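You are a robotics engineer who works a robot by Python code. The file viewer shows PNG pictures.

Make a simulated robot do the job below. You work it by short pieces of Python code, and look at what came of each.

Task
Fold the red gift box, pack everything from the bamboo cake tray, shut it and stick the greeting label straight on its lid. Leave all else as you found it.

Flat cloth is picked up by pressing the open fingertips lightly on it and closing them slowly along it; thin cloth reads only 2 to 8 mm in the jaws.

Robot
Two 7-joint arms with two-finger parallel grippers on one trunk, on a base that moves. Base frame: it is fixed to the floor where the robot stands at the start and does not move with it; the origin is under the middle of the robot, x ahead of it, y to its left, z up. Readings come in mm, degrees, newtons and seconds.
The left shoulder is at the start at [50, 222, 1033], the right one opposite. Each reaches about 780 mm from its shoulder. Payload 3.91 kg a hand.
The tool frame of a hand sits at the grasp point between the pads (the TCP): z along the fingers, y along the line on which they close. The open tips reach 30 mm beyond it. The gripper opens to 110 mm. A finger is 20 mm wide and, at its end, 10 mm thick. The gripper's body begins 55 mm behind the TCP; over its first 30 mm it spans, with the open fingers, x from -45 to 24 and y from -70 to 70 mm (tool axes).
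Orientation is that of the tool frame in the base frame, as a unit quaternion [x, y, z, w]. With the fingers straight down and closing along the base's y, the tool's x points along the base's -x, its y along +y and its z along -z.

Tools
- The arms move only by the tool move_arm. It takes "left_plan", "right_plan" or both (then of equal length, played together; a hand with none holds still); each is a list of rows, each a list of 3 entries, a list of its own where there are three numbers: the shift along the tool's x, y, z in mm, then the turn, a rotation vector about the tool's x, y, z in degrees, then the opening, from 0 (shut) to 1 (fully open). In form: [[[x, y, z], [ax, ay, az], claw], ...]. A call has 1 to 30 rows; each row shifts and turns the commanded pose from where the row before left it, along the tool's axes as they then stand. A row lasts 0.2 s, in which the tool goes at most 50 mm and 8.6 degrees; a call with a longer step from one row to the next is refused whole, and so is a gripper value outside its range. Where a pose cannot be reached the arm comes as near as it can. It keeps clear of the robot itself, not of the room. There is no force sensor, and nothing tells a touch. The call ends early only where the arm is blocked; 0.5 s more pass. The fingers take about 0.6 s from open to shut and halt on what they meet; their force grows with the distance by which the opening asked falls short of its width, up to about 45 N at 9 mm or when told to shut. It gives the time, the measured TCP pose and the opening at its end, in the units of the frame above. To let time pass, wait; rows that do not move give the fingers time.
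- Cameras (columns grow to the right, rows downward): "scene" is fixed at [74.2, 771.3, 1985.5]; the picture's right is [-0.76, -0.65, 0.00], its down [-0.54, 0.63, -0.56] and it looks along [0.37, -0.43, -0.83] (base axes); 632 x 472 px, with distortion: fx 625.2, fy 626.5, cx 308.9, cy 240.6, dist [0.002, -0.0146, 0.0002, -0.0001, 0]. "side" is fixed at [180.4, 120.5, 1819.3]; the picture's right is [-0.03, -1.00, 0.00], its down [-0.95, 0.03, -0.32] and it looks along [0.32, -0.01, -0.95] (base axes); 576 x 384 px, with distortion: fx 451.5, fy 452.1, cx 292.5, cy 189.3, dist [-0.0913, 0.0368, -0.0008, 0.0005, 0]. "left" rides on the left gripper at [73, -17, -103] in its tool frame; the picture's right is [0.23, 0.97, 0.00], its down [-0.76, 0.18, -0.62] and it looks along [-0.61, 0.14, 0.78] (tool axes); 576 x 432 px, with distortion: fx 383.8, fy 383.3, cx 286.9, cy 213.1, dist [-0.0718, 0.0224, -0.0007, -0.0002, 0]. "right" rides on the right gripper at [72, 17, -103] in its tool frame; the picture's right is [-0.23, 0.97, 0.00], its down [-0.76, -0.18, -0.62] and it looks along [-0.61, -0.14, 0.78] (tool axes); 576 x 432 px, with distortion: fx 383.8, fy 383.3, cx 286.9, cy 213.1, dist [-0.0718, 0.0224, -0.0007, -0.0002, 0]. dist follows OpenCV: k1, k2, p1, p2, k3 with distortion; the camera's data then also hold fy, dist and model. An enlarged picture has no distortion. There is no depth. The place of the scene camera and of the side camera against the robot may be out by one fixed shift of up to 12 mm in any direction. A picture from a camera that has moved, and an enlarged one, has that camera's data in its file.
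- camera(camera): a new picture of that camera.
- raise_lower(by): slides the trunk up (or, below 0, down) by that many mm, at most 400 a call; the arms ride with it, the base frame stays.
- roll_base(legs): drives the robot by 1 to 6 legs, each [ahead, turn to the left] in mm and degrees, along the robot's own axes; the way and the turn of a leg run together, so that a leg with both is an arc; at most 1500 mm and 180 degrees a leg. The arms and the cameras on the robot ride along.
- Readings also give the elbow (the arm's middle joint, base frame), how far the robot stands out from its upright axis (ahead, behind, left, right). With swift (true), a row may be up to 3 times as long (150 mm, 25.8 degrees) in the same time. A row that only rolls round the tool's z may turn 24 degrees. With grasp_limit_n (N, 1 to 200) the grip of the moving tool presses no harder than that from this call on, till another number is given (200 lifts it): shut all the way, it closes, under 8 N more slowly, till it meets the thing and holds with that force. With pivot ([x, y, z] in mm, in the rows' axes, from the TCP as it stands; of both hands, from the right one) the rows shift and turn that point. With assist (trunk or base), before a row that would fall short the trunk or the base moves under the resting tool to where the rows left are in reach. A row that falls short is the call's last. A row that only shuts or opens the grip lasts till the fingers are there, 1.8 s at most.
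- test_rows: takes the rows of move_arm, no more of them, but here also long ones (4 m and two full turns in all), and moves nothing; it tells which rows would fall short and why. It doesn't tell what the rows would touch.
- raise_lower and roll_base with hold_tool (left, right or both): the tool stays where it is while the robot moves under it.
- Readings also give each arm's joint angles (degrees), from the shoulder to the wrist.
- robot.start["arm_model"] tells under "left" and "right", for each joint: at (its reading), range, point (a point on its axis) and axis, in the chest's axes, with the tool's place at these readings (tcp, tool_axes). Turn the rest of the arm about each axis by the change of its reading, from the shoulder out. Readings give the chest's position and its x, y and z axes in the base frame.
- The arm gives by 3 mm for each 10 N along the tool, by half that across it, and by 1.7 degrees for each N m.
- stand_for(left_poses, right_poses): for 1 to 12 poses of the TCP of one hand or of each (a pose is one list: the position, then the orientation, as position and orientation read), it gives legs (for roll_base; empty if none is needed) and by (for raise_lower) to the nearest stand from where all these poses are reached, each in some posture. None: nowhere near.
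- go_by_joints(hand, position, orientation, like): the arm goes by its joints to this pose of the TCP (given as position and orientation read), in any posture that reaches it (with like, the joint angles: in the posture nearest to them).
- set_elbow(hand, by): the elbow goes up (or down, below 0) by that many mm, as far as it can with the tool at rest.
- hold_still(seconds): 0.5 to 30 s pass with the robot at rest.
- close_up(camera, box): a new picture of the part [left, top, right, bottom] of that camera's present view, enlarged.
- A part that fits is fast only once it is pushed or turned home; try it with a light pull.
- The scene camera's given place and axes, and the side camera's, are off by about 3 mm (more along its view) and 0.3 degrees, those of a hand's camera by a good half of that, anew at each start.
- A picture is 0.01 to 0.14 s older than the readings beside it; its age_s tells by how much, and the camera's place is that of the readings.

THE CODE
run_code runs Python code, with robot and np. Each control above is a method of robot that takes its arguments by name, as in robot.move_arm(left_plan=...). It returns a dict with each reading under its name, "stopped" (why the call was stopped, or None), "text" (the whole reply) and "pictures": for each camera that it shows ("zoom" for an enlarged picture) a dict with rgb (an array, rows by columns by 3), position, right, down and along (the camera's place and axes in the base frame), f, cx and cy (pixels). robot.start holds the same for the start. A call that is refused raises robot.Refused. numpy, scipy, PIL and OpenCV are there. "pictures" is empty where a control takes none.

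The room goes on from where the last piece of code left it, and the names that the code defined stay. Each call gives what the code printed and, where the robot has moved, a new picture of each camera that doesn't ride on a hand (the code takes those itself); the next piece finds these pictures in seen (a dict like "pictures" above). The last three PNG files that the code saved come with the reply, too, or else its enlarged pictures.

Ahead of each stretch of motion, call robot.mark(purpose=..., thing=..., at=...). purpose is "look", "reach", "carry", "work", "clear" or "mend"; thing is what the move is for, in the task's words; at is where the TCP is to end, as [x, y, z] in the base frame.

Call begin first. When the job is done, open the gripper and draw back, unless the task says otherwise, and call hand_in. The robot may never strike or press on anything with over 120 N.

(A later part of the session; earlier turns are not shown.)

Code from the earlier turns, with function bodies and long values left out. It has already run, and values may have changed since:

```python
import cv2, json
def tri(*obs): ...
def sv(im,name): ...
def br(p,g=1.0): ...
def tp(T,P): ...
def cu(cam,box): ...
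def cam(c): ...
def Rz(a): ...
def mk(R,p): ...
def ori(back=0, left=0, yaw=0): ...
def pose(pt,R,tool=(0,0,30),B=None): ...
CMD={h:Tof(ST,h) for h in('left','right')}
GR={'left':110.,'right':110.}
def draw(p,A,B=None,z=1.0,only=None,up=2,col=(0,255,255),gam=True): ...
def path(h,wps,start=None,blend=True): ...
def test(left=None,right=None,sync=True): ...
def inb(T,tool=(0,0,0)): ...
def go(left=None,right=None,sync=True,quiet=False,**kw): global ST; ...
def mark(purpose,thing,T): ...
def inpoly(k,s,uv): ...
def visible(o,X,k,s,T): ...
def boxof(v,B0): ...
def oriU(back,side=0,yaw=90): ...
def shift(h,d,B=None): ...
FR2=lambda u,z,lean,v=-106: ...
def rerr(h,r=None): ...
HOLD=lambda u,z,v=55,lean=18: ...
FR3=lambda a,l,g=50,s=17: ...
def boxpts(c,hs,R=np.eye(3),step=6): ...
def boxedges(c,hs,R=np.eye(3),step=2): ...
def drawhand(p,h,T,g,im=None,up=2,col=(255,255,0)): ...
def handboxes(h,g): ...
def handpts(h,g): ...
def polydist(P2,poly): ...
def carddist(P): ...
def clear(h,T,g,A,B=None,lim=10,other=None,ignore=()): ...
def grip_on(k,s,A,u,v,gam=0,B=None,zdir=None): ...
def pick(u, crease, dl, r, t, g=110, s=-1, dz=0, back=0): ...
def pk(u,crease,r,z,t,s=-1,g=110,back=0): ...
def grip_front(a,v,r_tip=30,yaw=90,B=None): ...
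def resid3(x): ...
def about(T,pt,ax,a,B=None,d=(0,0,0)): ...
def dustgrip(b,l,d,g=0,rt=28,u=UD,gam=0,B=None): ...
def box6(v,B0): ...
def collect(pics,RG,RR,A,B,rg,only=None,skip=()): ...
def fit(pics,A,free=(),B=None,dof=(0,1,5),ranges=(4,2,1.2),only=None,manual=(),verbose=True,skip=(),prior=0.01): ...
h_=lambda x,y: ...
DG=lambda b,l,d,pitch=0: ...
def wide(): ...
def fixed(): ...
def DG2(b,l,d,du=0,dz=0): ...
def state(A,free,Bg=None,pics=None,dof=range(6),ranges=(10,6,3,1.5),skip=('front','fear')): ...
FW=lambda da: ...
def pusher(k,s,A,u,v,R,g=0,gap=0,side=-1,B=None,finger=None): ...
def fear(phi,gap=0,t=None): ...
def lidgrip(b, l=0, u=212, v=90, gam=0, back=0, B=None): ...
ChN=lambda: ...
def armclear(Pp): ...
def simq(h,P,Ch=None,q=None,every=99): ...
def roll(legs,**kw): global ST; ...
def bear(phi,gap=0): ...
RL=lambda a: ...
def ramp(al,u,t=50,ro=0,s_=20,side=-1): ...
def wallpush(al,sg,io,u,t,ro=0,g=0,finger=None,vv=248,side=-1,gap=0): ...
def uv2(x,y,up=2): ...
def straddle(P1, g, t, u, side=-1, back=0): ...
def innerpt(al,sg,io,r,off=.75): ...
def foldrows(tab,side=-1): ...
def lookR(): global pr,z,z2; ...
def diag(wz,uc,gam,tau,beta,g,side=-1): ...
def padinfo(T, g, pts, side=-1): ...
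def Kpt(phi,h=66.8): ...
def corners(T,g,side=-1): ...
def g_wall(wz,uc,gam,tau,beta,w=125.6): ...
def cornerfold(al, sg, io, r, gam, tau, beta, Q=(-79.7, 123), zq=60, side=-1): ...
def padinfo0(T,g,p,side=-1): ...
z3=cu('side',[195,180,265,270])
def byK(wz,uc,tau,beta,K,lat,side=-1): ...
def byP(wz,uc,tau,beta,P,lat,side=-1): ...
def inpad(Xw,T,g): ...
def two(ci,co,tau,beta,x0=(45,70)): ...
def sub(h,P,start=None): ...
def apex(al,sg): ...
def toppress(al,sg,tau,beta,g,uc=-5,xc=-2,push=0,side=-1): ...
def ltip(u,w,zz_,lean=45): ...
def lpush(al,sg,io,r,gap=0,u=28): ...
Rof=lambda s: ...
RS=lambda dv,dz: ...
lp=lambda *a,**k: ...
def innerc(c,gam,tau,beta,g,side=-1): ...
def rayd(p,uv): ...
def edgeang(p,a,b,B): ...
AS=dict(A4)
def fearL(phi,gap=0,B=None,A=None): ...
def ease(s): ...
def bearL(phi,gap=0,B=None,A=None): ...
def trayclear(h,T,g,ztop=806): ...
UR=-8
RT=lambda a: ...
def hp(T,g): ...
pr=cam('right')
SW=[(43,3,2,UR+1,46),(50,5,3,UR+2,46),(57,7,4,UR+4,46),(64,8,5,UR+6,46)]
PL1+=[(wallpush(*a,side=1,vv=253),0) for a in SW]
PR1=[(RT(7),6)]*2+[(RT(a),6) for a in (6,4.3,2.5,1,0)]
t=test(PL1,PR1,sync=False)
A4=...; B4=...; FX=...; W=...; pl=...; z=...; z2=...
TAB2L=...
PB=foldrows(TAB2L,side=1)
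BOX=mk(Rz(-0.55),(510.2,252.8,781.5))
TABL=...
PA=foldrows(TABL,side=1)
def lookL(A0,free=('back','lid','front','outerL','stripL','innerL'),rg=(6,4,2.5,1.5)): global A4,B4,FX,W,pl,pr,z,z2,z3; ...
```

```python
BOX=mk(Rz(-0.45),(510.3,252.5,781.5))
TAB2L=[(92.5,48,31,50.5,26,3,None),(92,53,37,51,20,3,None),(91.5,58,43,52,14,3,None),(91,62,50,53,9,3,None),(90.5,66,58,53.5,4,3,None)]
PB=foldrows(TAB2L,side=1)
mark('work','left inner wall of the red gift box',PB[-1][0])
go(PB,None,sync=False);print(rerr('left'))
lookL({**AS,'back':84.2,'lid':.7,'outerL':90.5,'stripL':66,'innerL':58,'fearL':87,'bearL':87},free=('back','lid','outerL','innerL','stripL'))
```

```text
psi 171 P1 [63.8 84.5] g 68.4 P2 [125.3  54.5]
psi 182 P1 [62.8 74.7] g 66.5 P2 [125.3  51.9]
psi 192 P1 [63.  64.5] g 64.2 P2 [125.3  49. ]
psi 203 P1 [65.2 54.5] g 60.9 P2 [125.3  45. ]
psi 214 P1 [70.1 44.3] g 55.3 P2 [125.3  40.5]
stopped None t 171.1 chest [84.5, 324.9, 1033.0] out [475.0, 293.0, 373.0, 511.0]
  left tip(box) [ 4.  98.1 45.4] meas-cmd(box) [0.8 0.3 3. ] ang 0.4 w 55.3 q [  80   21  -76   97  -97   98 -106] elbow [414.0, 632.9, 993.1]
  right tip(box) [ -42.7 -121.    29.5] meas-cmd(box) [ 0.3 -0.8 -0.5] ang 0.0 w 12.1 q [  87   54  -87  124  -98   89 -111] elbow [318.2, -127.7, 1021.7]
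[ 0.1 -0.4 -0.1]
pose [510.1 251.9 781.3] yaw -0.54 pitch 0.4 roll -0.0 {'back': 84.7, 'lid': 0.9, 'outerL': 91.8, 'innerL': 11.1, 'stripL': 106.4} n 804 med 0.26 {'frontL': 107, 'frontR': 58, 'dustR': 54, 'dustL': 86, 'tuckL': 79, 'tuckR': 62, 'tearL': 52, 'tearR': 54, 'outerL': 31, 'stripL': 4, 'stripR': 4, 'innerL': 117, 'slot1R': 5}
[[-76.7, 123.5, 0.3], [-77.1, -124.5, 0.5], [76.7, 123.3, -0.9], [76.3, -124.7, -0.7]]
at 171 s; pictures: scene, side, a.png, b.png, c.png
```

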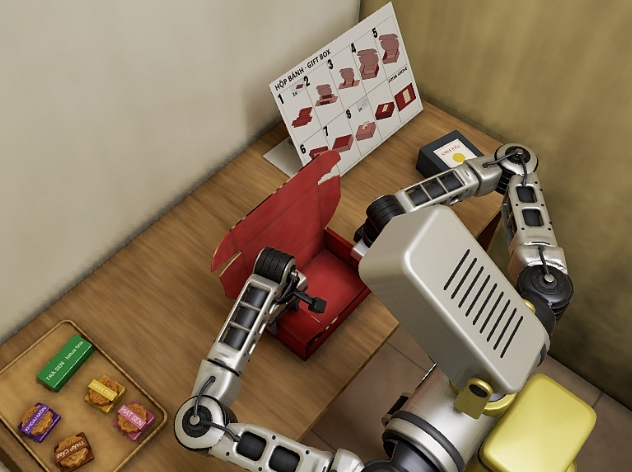

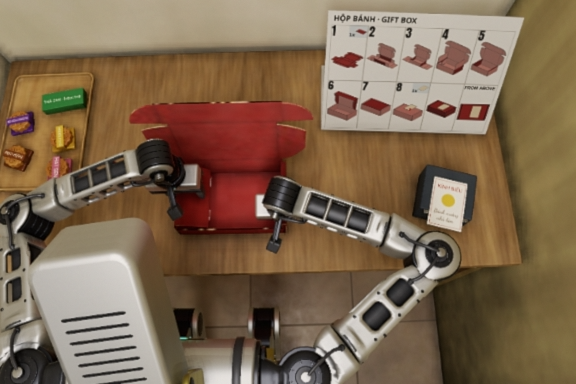

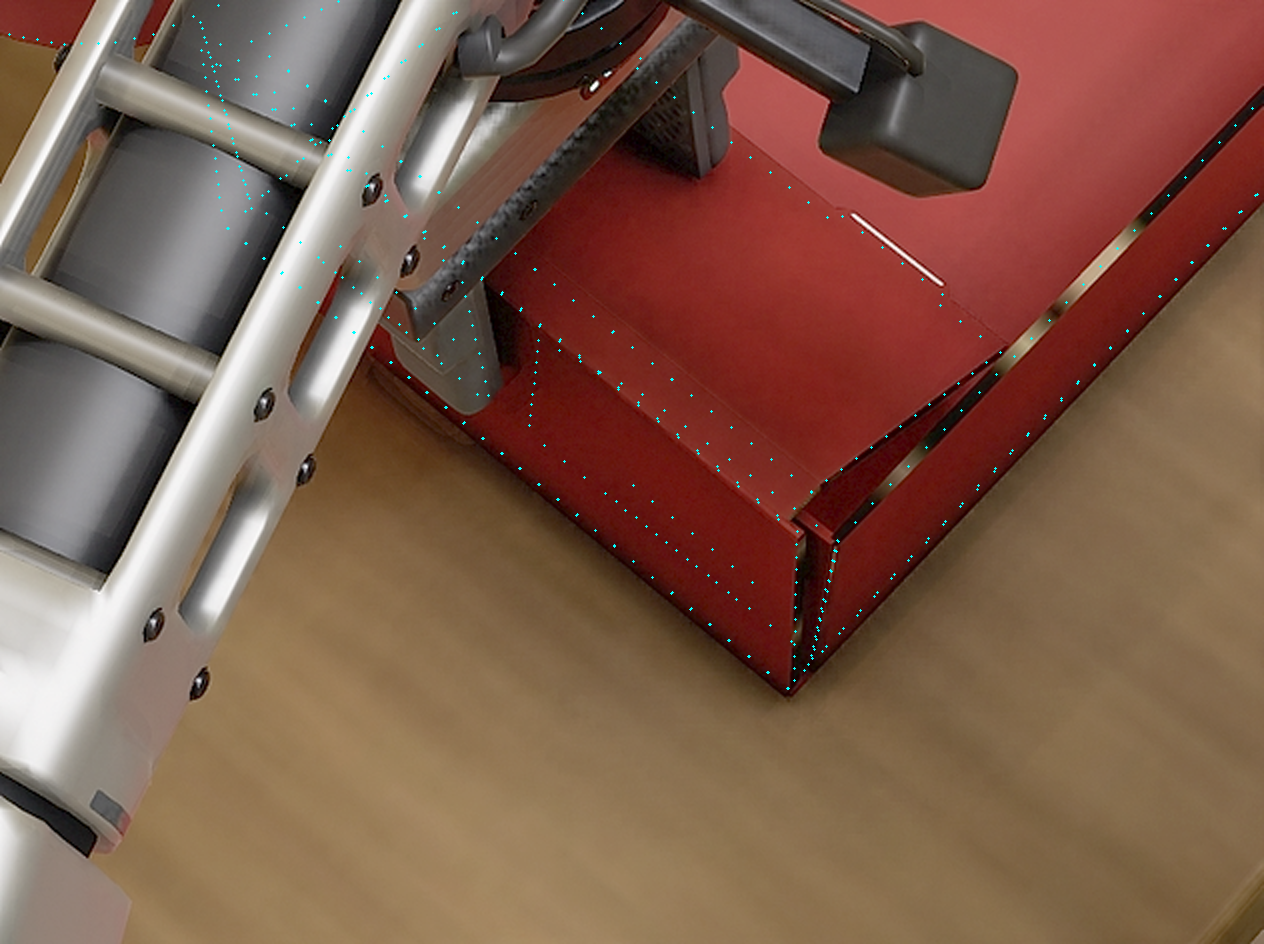

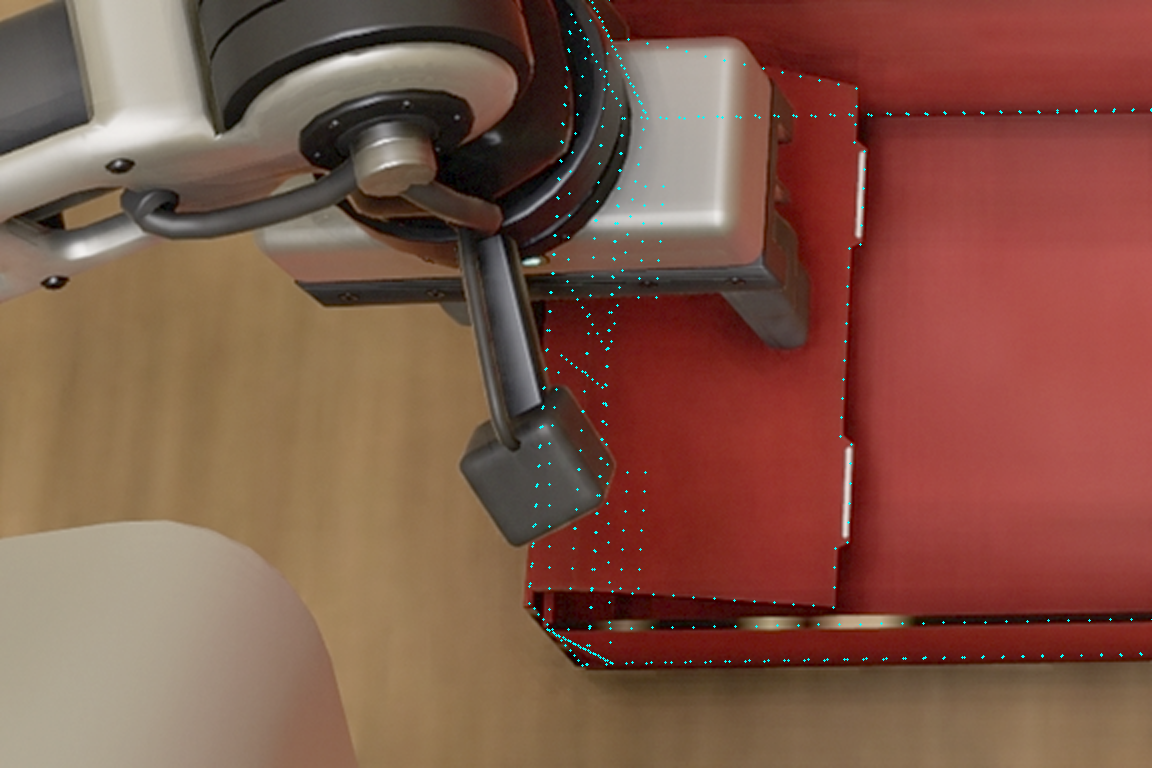

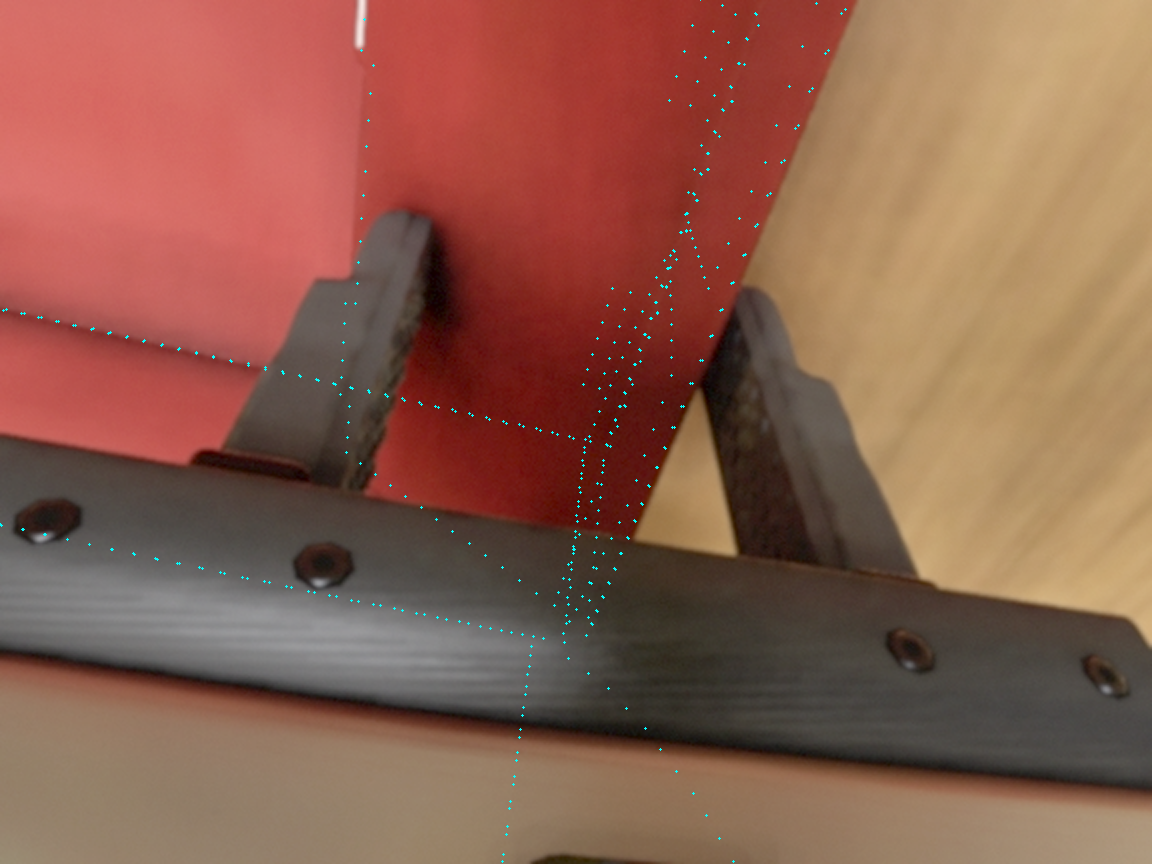

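```python
za=cu('scene',[290,330,320,366]);zb=cu('side',[166,212,206,238])
A5={**A4,'outerL':90.5,'stripL':72,'innerL':50}
sv(draw(za,A5,BOX),'a.png');sv(draw(zb,A5,BOX),'b.png');print(za['rgb'].shape,zb['rgb'].shape)
```

```text
(472, 632, 3) (384, 576, 3)
at 171 s; pictures: a.png, b.png
```

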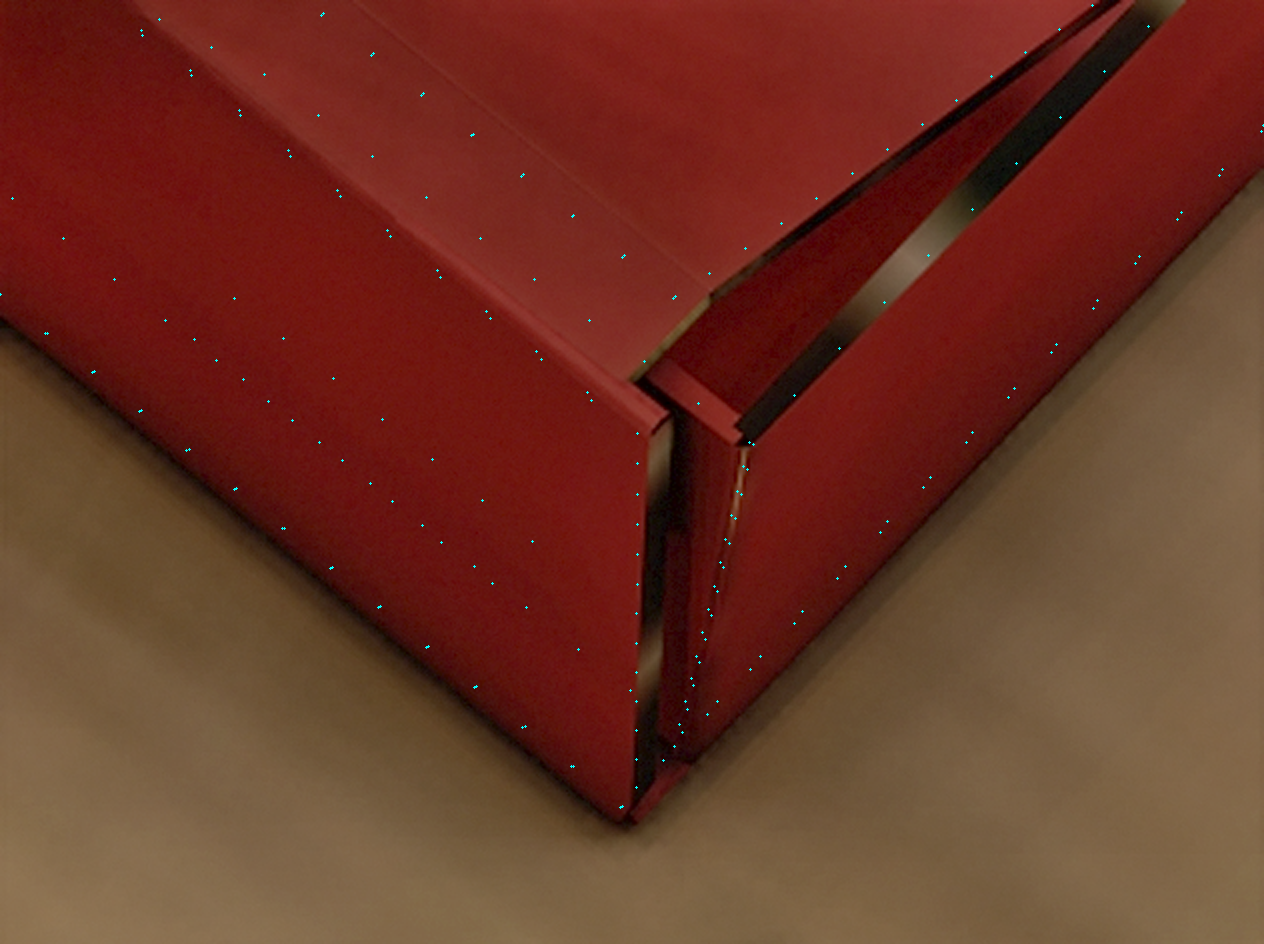

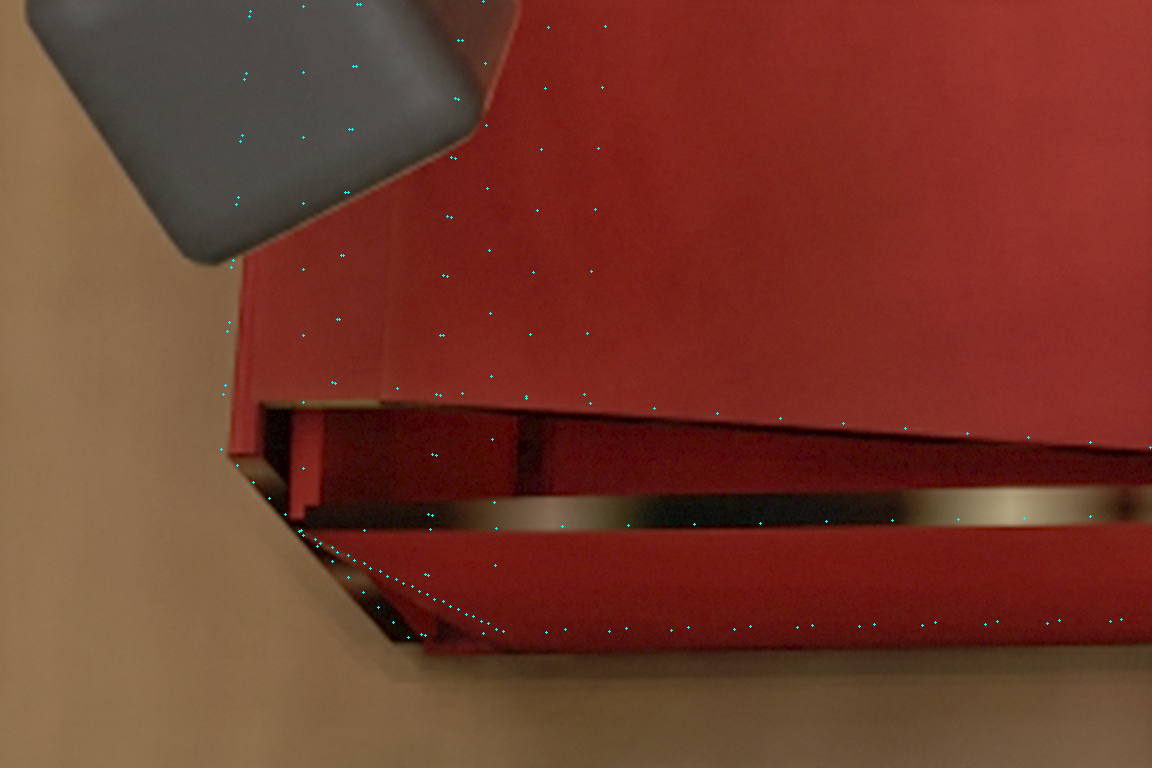

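```python
print('strip',edgeang(za,(627,377),(708,295),BOX),'inner',edgeang(za,(712,292),(1100,0),BOX),'outer',edgeang(za,(648,436),(636,800),BOX))
print('strip sd',edgeang(zb,(262,403),(381,401),BOX),'inner sd',edgeang(zb,(384,401),(1150,449),BOX),'outer sd',edgeang(zb,(229,457),(393,641),BOX))
X1=tri((za,uv2(708,295)),(zb,uv2(381,401)));X0=tri((za,uv2(648,434)),(zb,uv2(229,455)));Xb=tri((za,uv2(634,818)),(zb,uv2(393,642)));Xf=tri((za,uv2(746,446)),(zb,uv2(304,532)))
for X in (X1,X0,Xb,Xf): print(tp(np.linalg.inv(BOX),X[0]),X[1])
```

```text
strip 2.1578841721467428 inner 23.29223725311689 outer -88.33766389427491
strip sd 0.43768011017126207 inner sd 19.33381908605514 outer sd -88.09616118412562
[-74.6 111.3  69.7] [0.0, 0.0]
[-78.7 122.9  69.7] [0.1, 0.1]
[-78.7 125.5   4.9] [0.5, 0.5]
[-83.9 117.6  66.3] [0.1, 0.1]
at 171 s; pictures: none, as the robot has not moved
```

```python
def strd(P1,t,u=3,sq=0):
    tt=np.radians(t);P1=np.array(P1,float);y=np.array([np.cos(tt),-np.sin(tt)])
    g=(125.2-P1[0])/y[0] if t>=0 else (np.array([125.2,70])-P1)@y
    return straddle(P1,g,t,u,side=1),g-sq
TB3=[((72.3,34),2),((77,25),0),((85,18.8),-2.5),((93.2,15),-5),((101,14),-6),((108,15),-3.5,3,.5),((113.7,16.5),0,3,2.2)]
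PC=[strd(*a) for a in TB3]
print([round(g,1) for T,g in PC]);simq('left',PC,every=3);t=test(PC,None,sync=False);print(t)
if 'every row is in reach' in t:
    mark('work','left inner wall of the red gift box',PC[-1][0])
    r=go(PC,None,sync=False);print(rerr('left'),rerr('right'))
    W=wide();FX=fixed();pl=cam('left');za=cu('scene',[290,330,320,366]);zb=cu('side',[166,205,216,238])
    A5={**A4,'outerL':90,'stripL':82,'innerL':98}
    B4,A4=state(A5,['back','lid','front'],BOX,W+FX,skip=('inner','strip','outer','fear','bear'),ranges=(4,2.5,1.5))
    sv(draw(za,A4,B4),'a.png');sv(draw(zb,A4,B4),'b.png');sv(draw(pl,A4,B4),'c.png')
```

```text
[np.float64(52.9), np.float64(48.2), np.float64(42.4), np.float64(36.7), np.float64(29.9), np.float64(20.0), np.float64(9.3)]
   left 0 [  80   20  -77   96  -98   98 -106] err 0 0 elbow [421. 628. 987.]
   left 3 [  80   18  -81   94 -100  101 -105] err 0 0 elbow [424. 617. 988.]
   left 6 [  79   23  -79   98  -99   98 -107] err 0 0 elbow [416. 641. 982.]
   arm clearance {}
7 rows: every row is in reach
stopped None t 172.9 chest [84.6, 324.9, 1032.6] out [476.0, 293.0, 381.0, 511.0]
  left tip(box) [  2.9 118.8  18.4] meas-cmd(box) [-0.2 -0.6  1.9] ang 0.3 w 12.4 q [  80   23  -81   98  -98   96 -107] elbow [416.2, 640.2, 991.6]
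  right tip(box) [ -42.6 -120.6   29.6] meas-cmd(box) [ 0.5 -0.5 -0.4] ang 0.2 w 12.1 q [  87   54  -87  124  -98   89 -111] elbow [318.2, -127.7, 1021.7]
[-0.1 -0.2 -0.1] [ 0.1  0.1 -0. ]
pose [504.2 252.4 779.9] yaw -0.46 pitch -1.2 roll -0.1 {'back': 78.5, 'lid': 5.8, 'front': 91.1} n 587 med 0.26 {'frontL': 64, 'frontR': 51, 'dustR': 57, 'dustL': 96, 'tuckL': 80, 'tuckR': 63, 'tearL': 53, 'tearR': 53, 'slot1R': 4}
[[-82.7, 123.9, -3.4], [-82.8, -124.1, -3.1], [70.6, 123.8, -0.1], [70.6, -124.2, 0.2]]
at 173 s; pictures: scene, side, a.png, b.png, c.png
```

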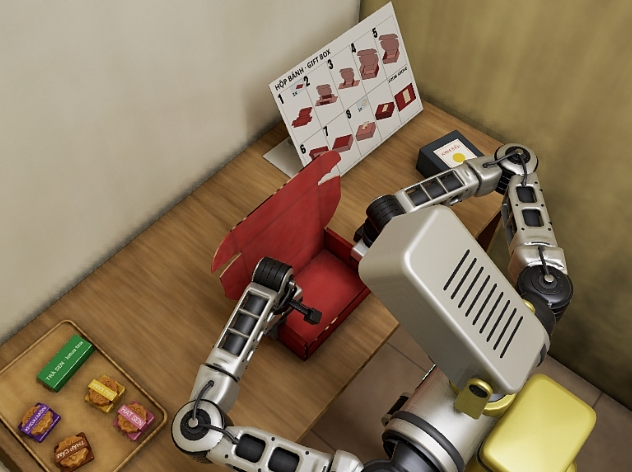

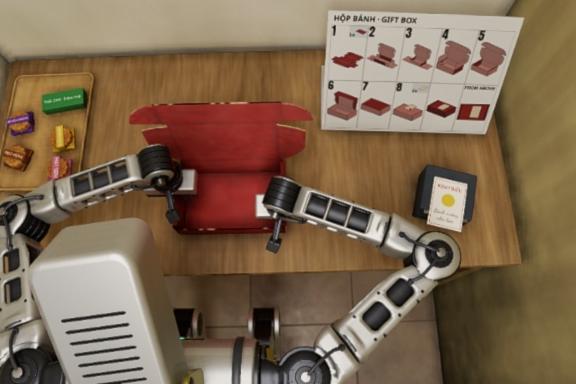

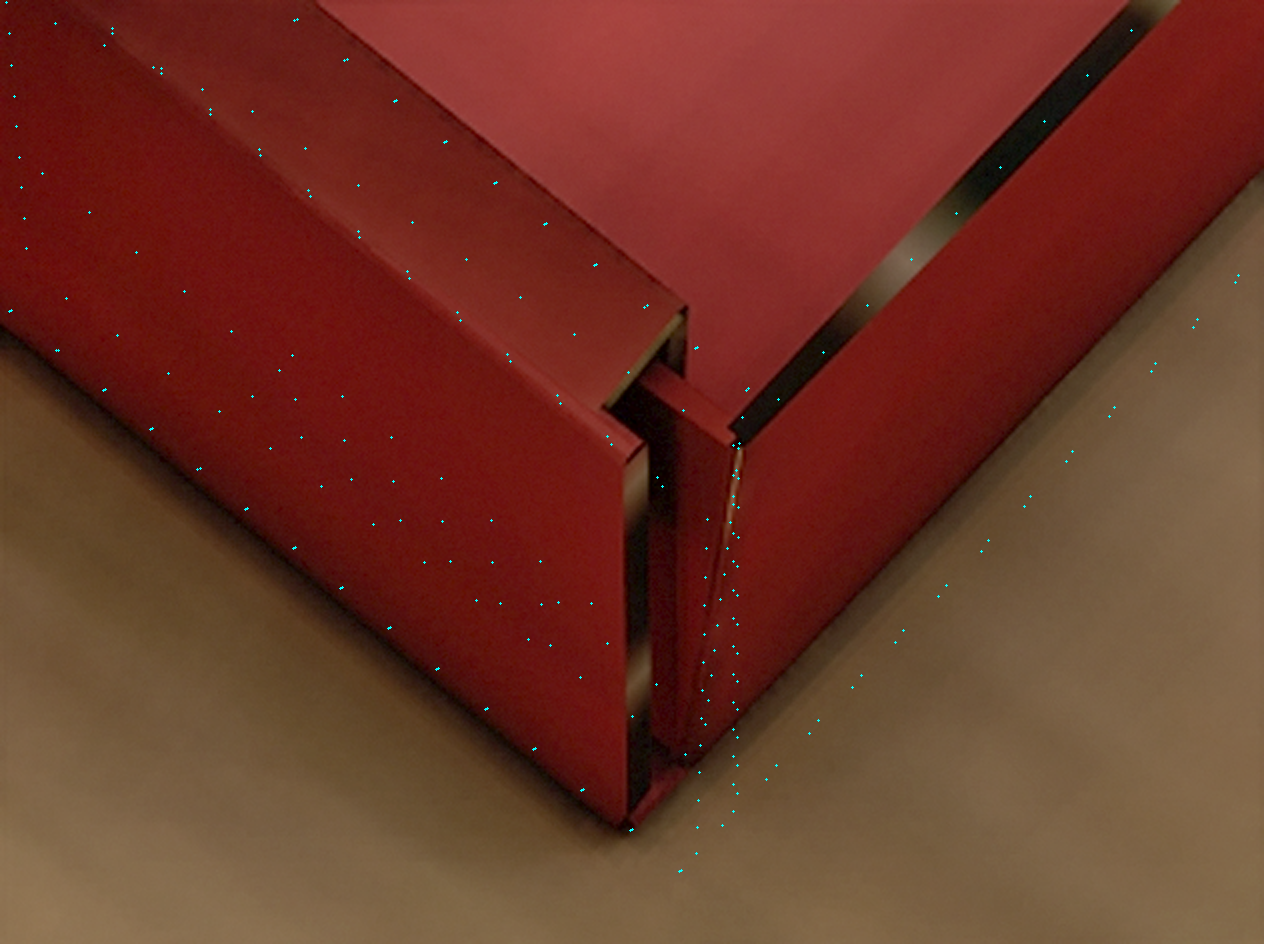

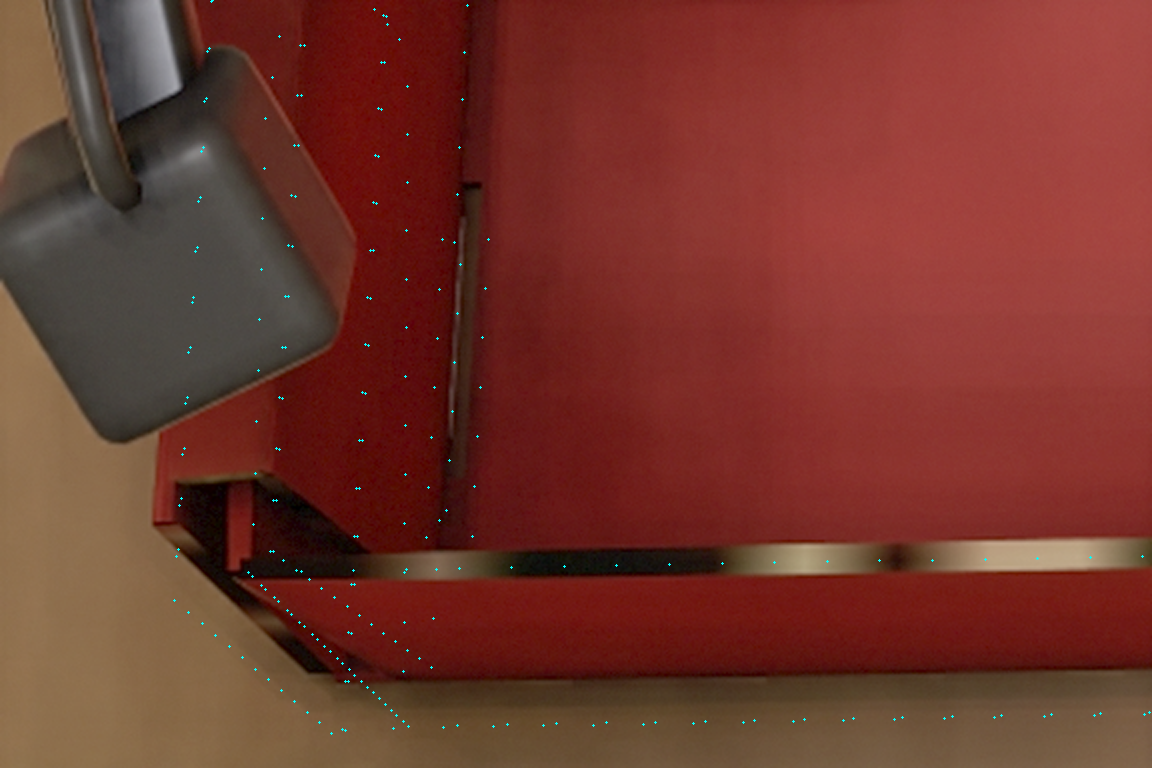

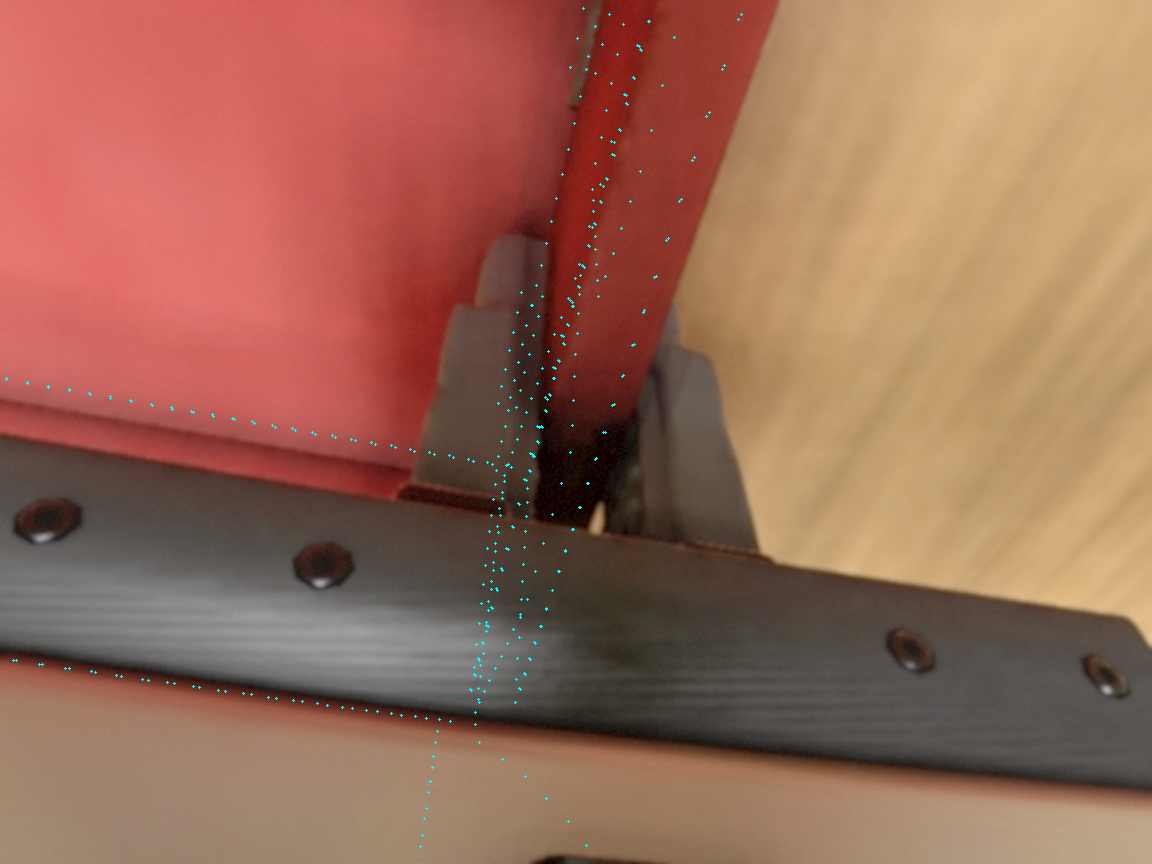

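```python
print('strip before',edgeang(za,(603,405),(680,310),BOX),edgeang(za,(610,408),(684,318),BOX))
PD=[(shift('left',(0,0,d)),GR['left']) for d in (-3,-6,-8.5)]
mark('work','left inner wall of the red gift box',PD[-1][0])
r=go(PD,None,sync=False);print([l for l in r['text'].split('\n') if 'click' in l.lower() or 'hear' in l.lower()])
za=cu('scene',[290,330,320,366]);zb=cu('side',[170,200,206,232]);zc=cu('left',[250,0,350,100])
up=lambda p:cv2.resize(br(p),None,fx=2,fy=2,interpolation=cv2.INTER_CUBIC)
sv(up(za),'a.png');sv(up(zb),'b.png');sv(up(zc),'c.png')
```

```text
strip before -16.548181602317122 -15.127122393052819
stopped None t 173.8 chest [83.7, 324.7, 1033.1] out [475.0, 293.0, 380.0, 511.0]
  left tip(box) [  4.9 119.3  16.9] meas-cmd(box) [ 1.6 -0.2  8.9] ang 0.6 w 13.0 q [  80   23  -81   97  -99   96 -107] elbow [415.6, 642.1, 988.9]
  right tip(box) [ -42.8 -120.7   29.6] meas-cmd(box) [ 0.3 -0.6 -0.4] ang 0.2 w 12.1 q [  87   54  -87  124  -98   89 -111] elbow [319.9, -130.5, 1022.3]
[]
at 174 s; pictures: scene, side, a.png, b.png, c.png
```

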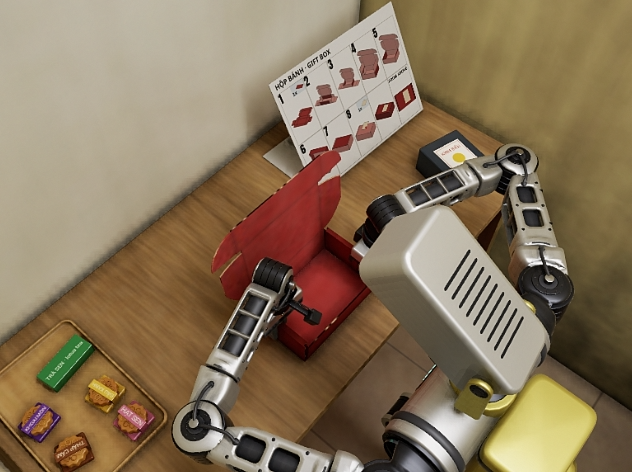

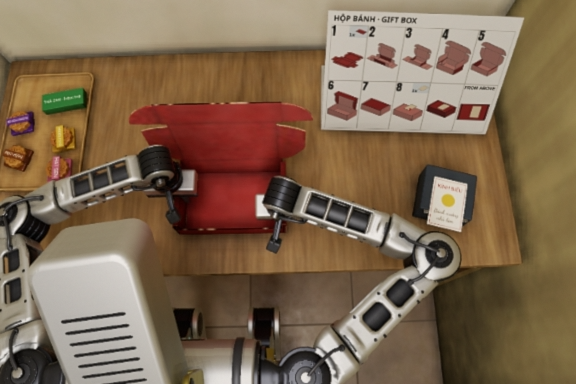

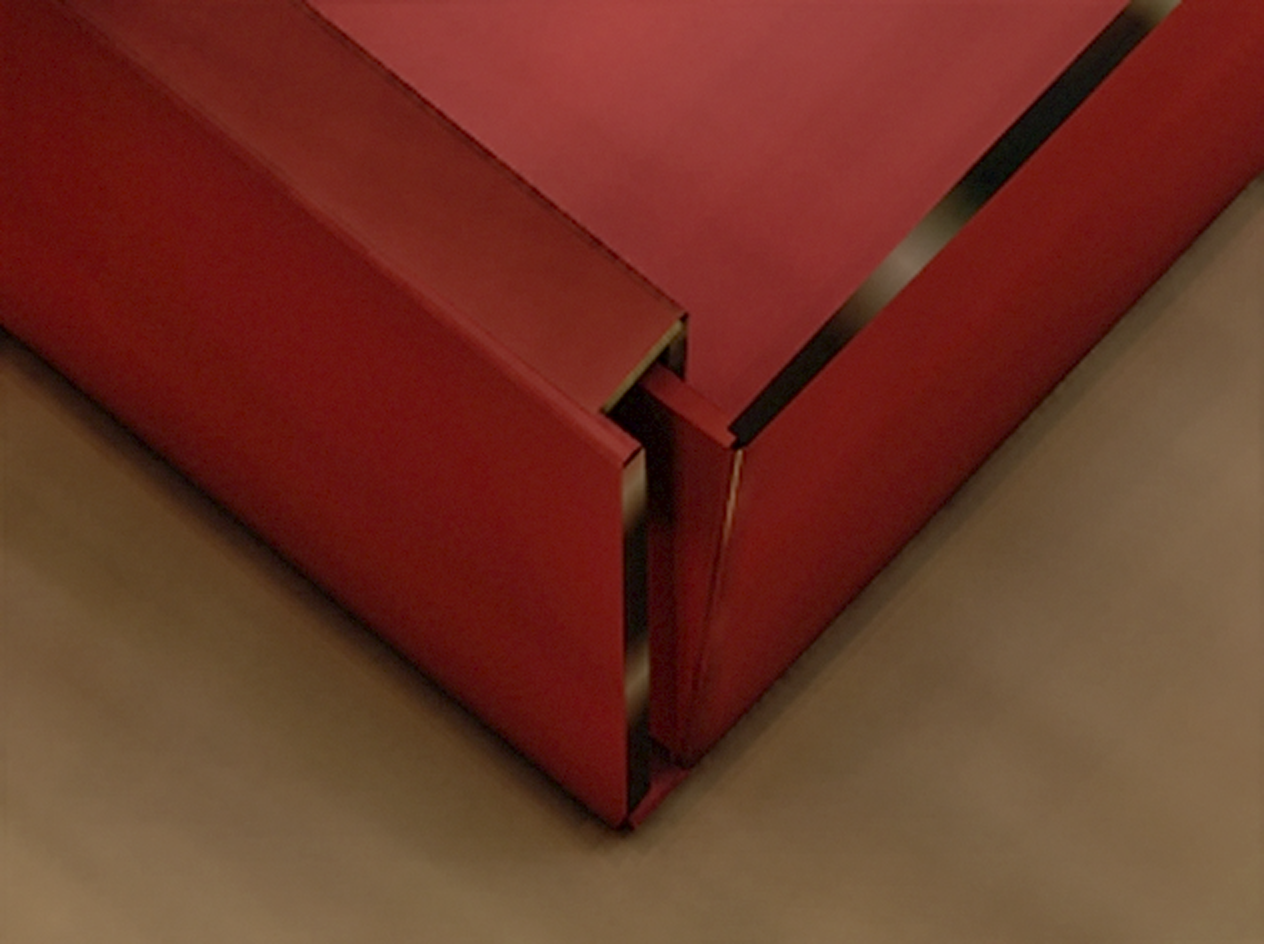

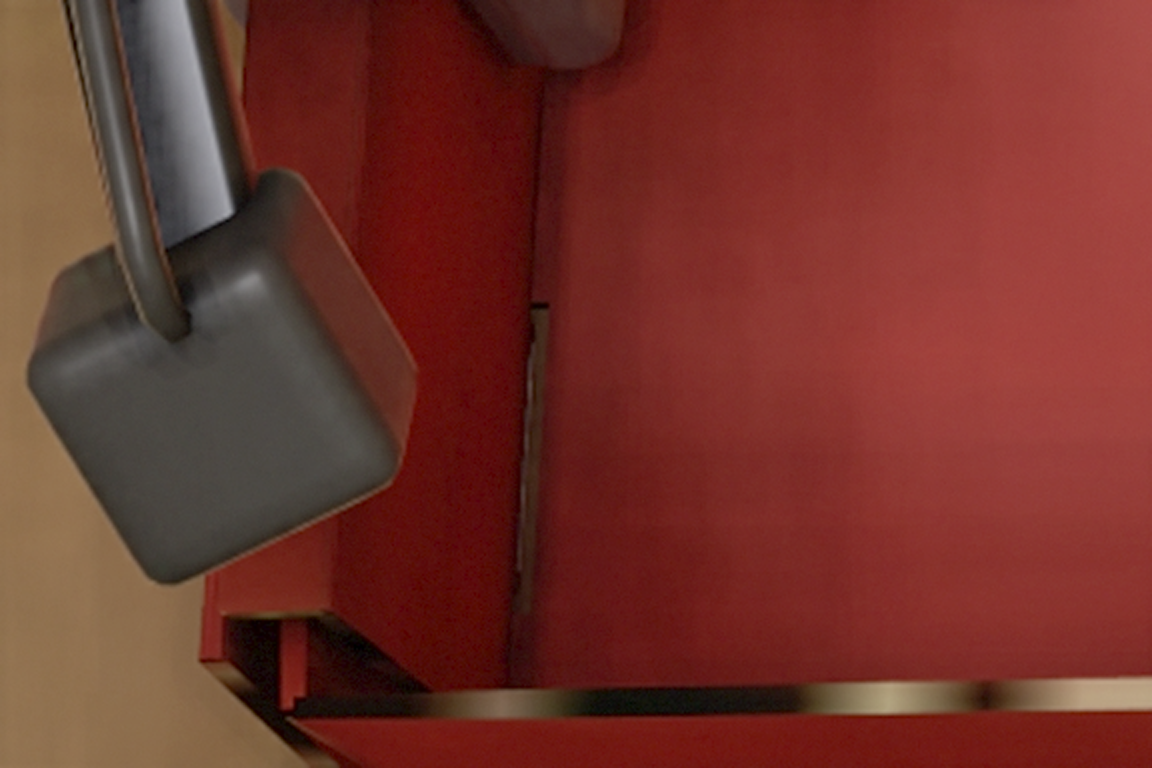

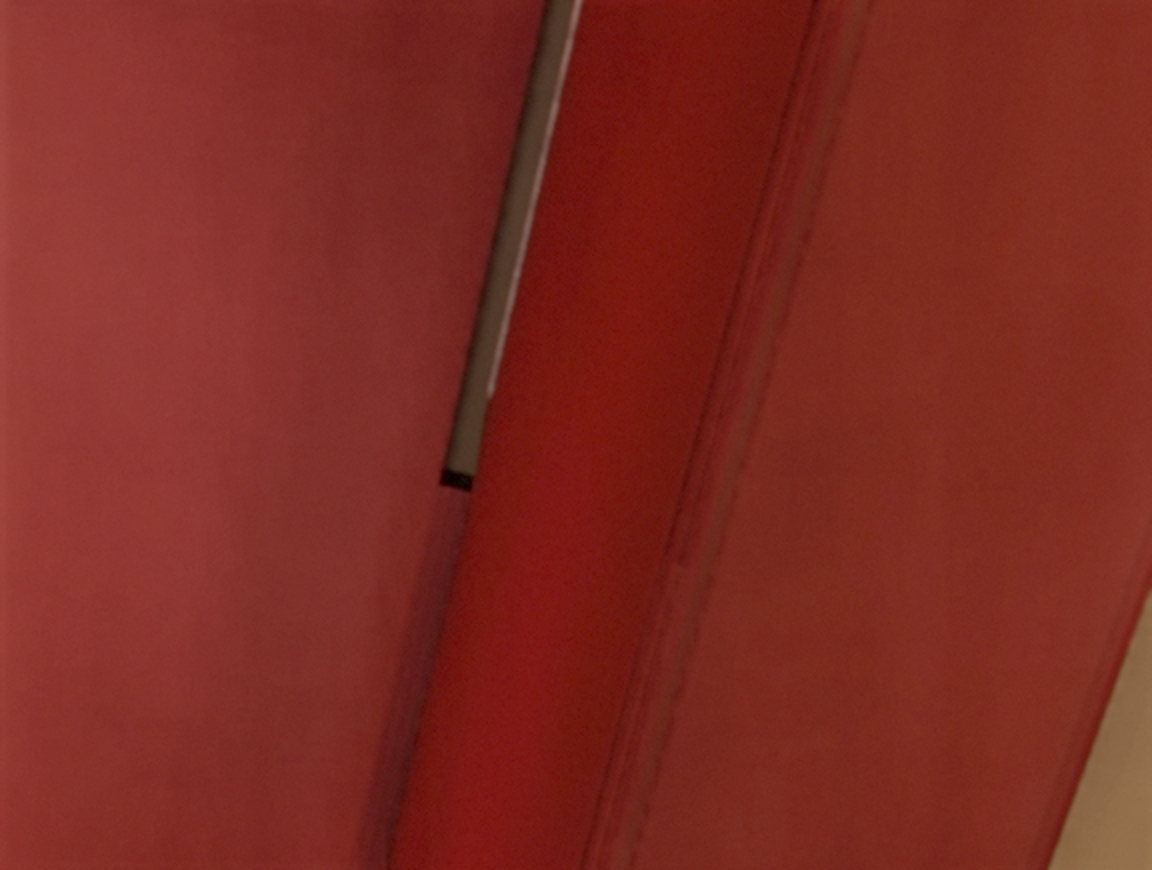

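```python
print('strip now',edgeang(za,(601,411),(683,316),BOX),edgeang(za,(608,413),(684,324),BOX), 'side',edgeang(zb,(222,614),(330,611),BOX))
z1=cu('scene',[308,238,348,278]);z2=cu('left',[275,15,305,65]);z3=cu('side',[180,206,198,226])
sv(up(z1),'a.png');sv(up(z2),'b.png');sv(up(z3),'c.png')
```

```text
strip now -10.392920131620087 -11.417934370584888 side -2.043449795737177
at 174 s; pictures: a.png, b.png, c.png
```

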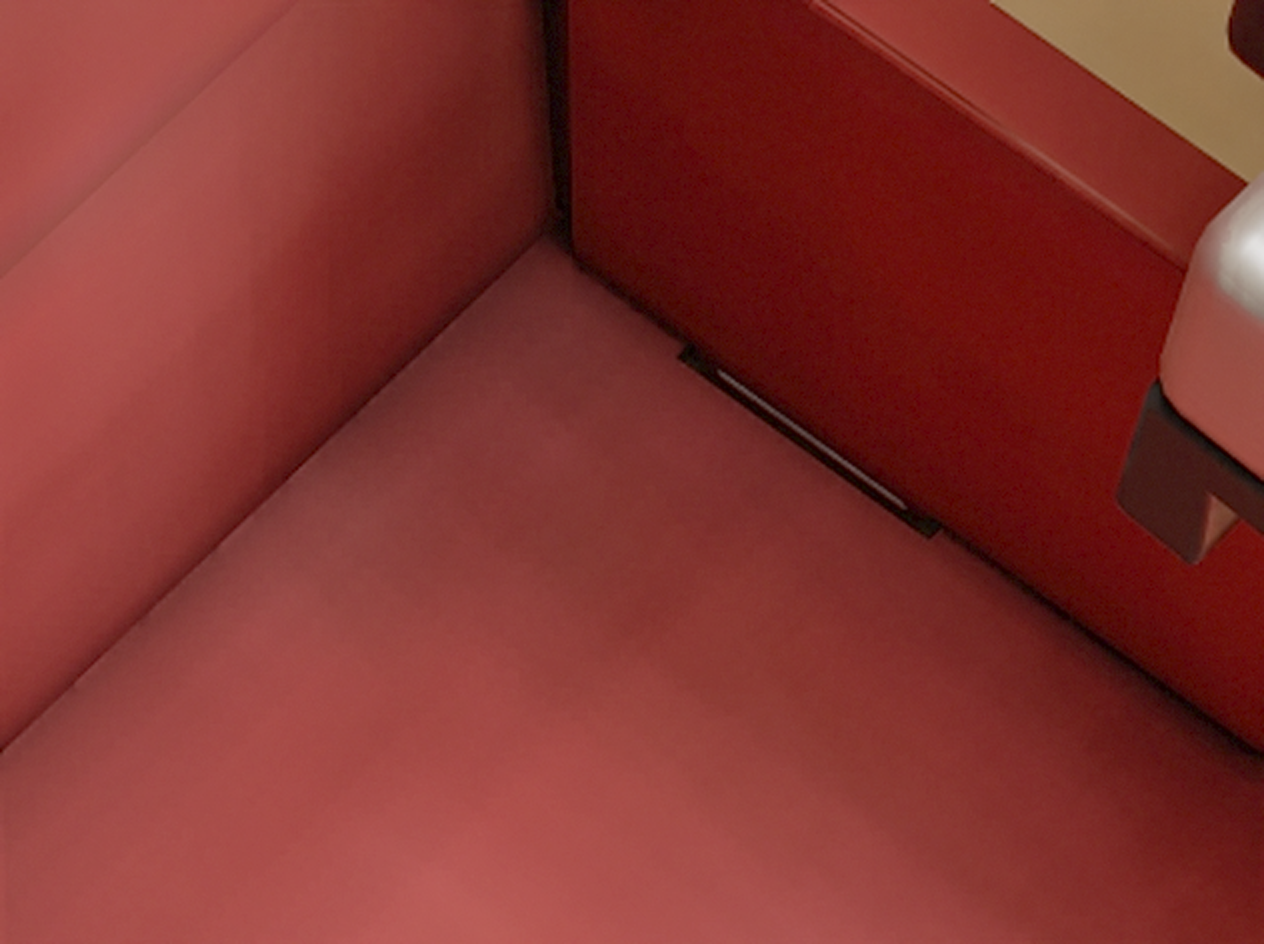

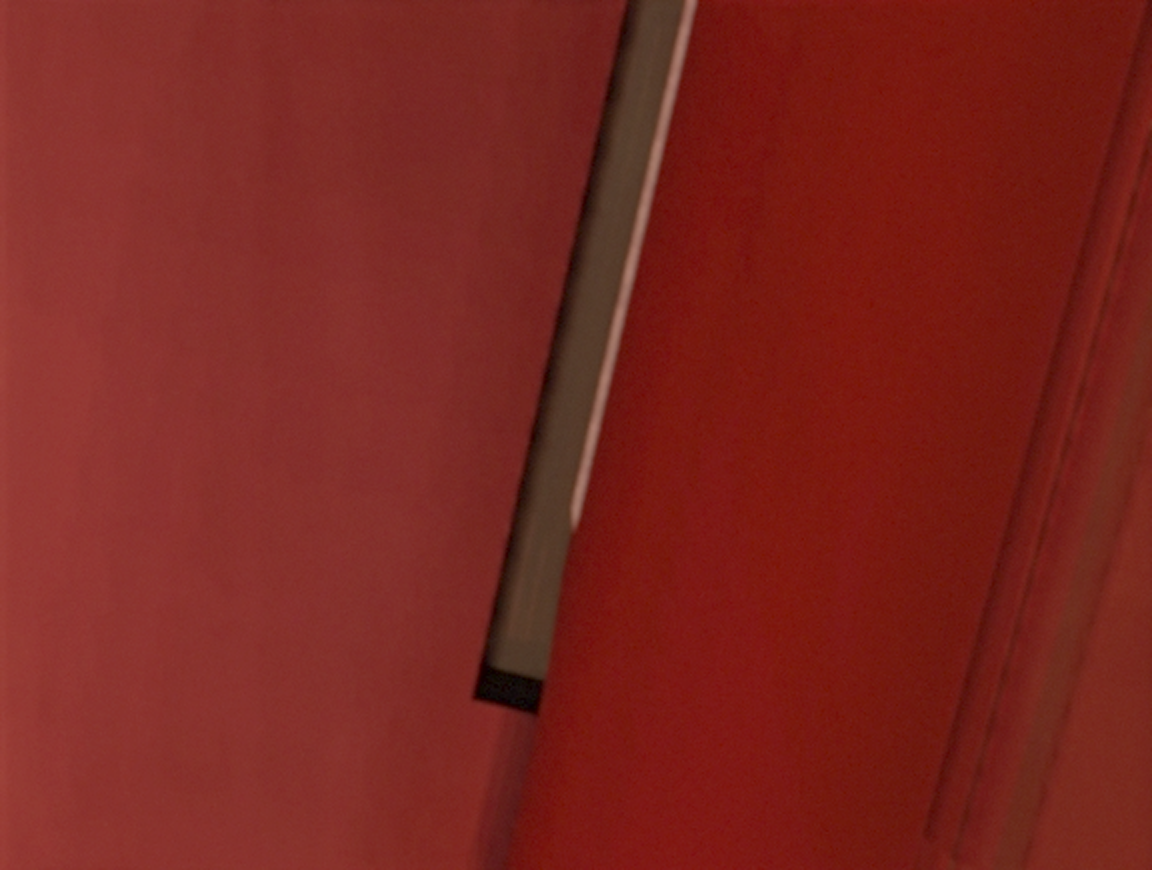

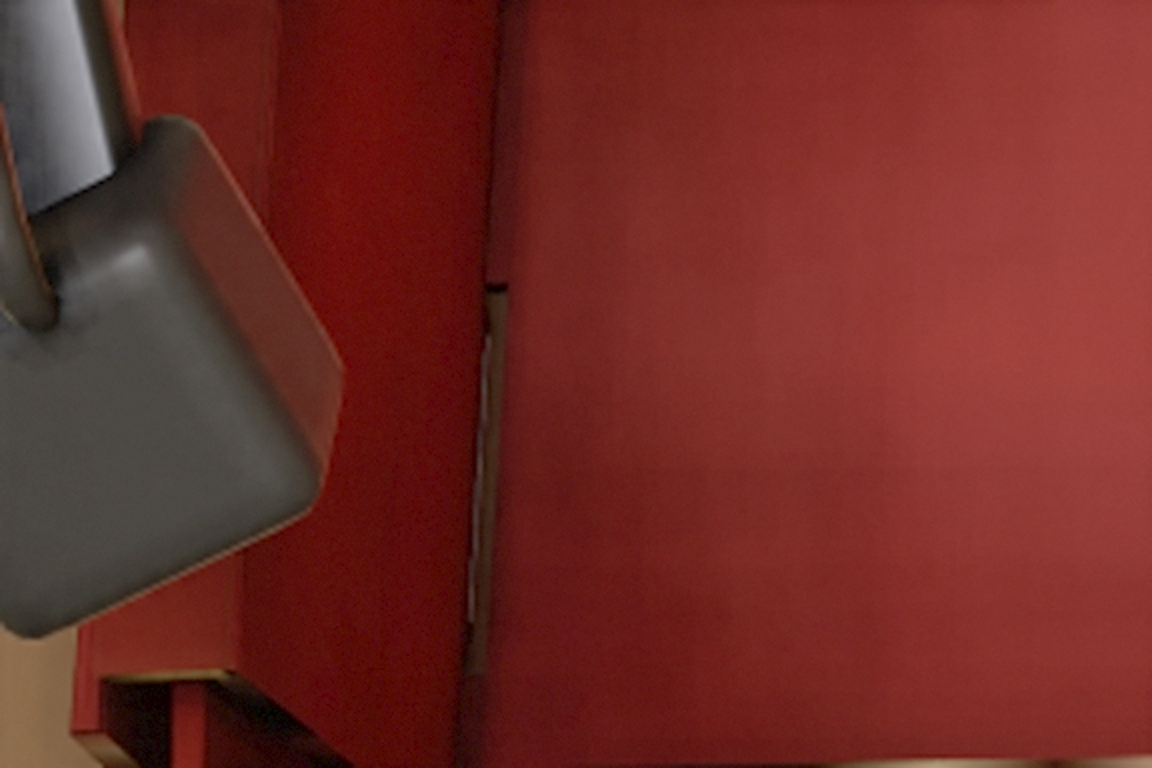

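```python
PD=[(shift('left',(0,0,d)),GR['left']) for d in (-2,-4.5)]
mark('work','left inner wall of the red gift box',PD[-1][0])
r=go(PD,None,sync=False)
za=cu('scene',[290,330,320,366]);z2=cu('left',[275,15,305,65]);z3=cu('side',[180,206,198,226])
sv(up(za),'a.png');sv(up(z2),'b.png');sv(up(z3),'c.png')
```

```text
stopped None t 174.5 chest [83.6, 324.8, 1033.0] out [475.0, 293.0, 380.0, 511.0]
  left tip(box) [  5.8 119.   12.9] meas-cmd(box) [ 2.5 -0.6  9.4] ang 0.7 w 13.1 q [  80   23  -81   97  -99   96 -107] elbow [415.9, 640.4, 986.0]
  right tip(box) [ -42.9 -120.5   29.8] meas-cmd(box) [ 0.2 -0.5 -0.2] ang 0.3 w 12.1 q [  87   54  -87  124  -98   89 -111] elbow [320.0, -129.5, 1021.5]
at 175 s; pictures: scene, side, a.png, b.png, c.png
```

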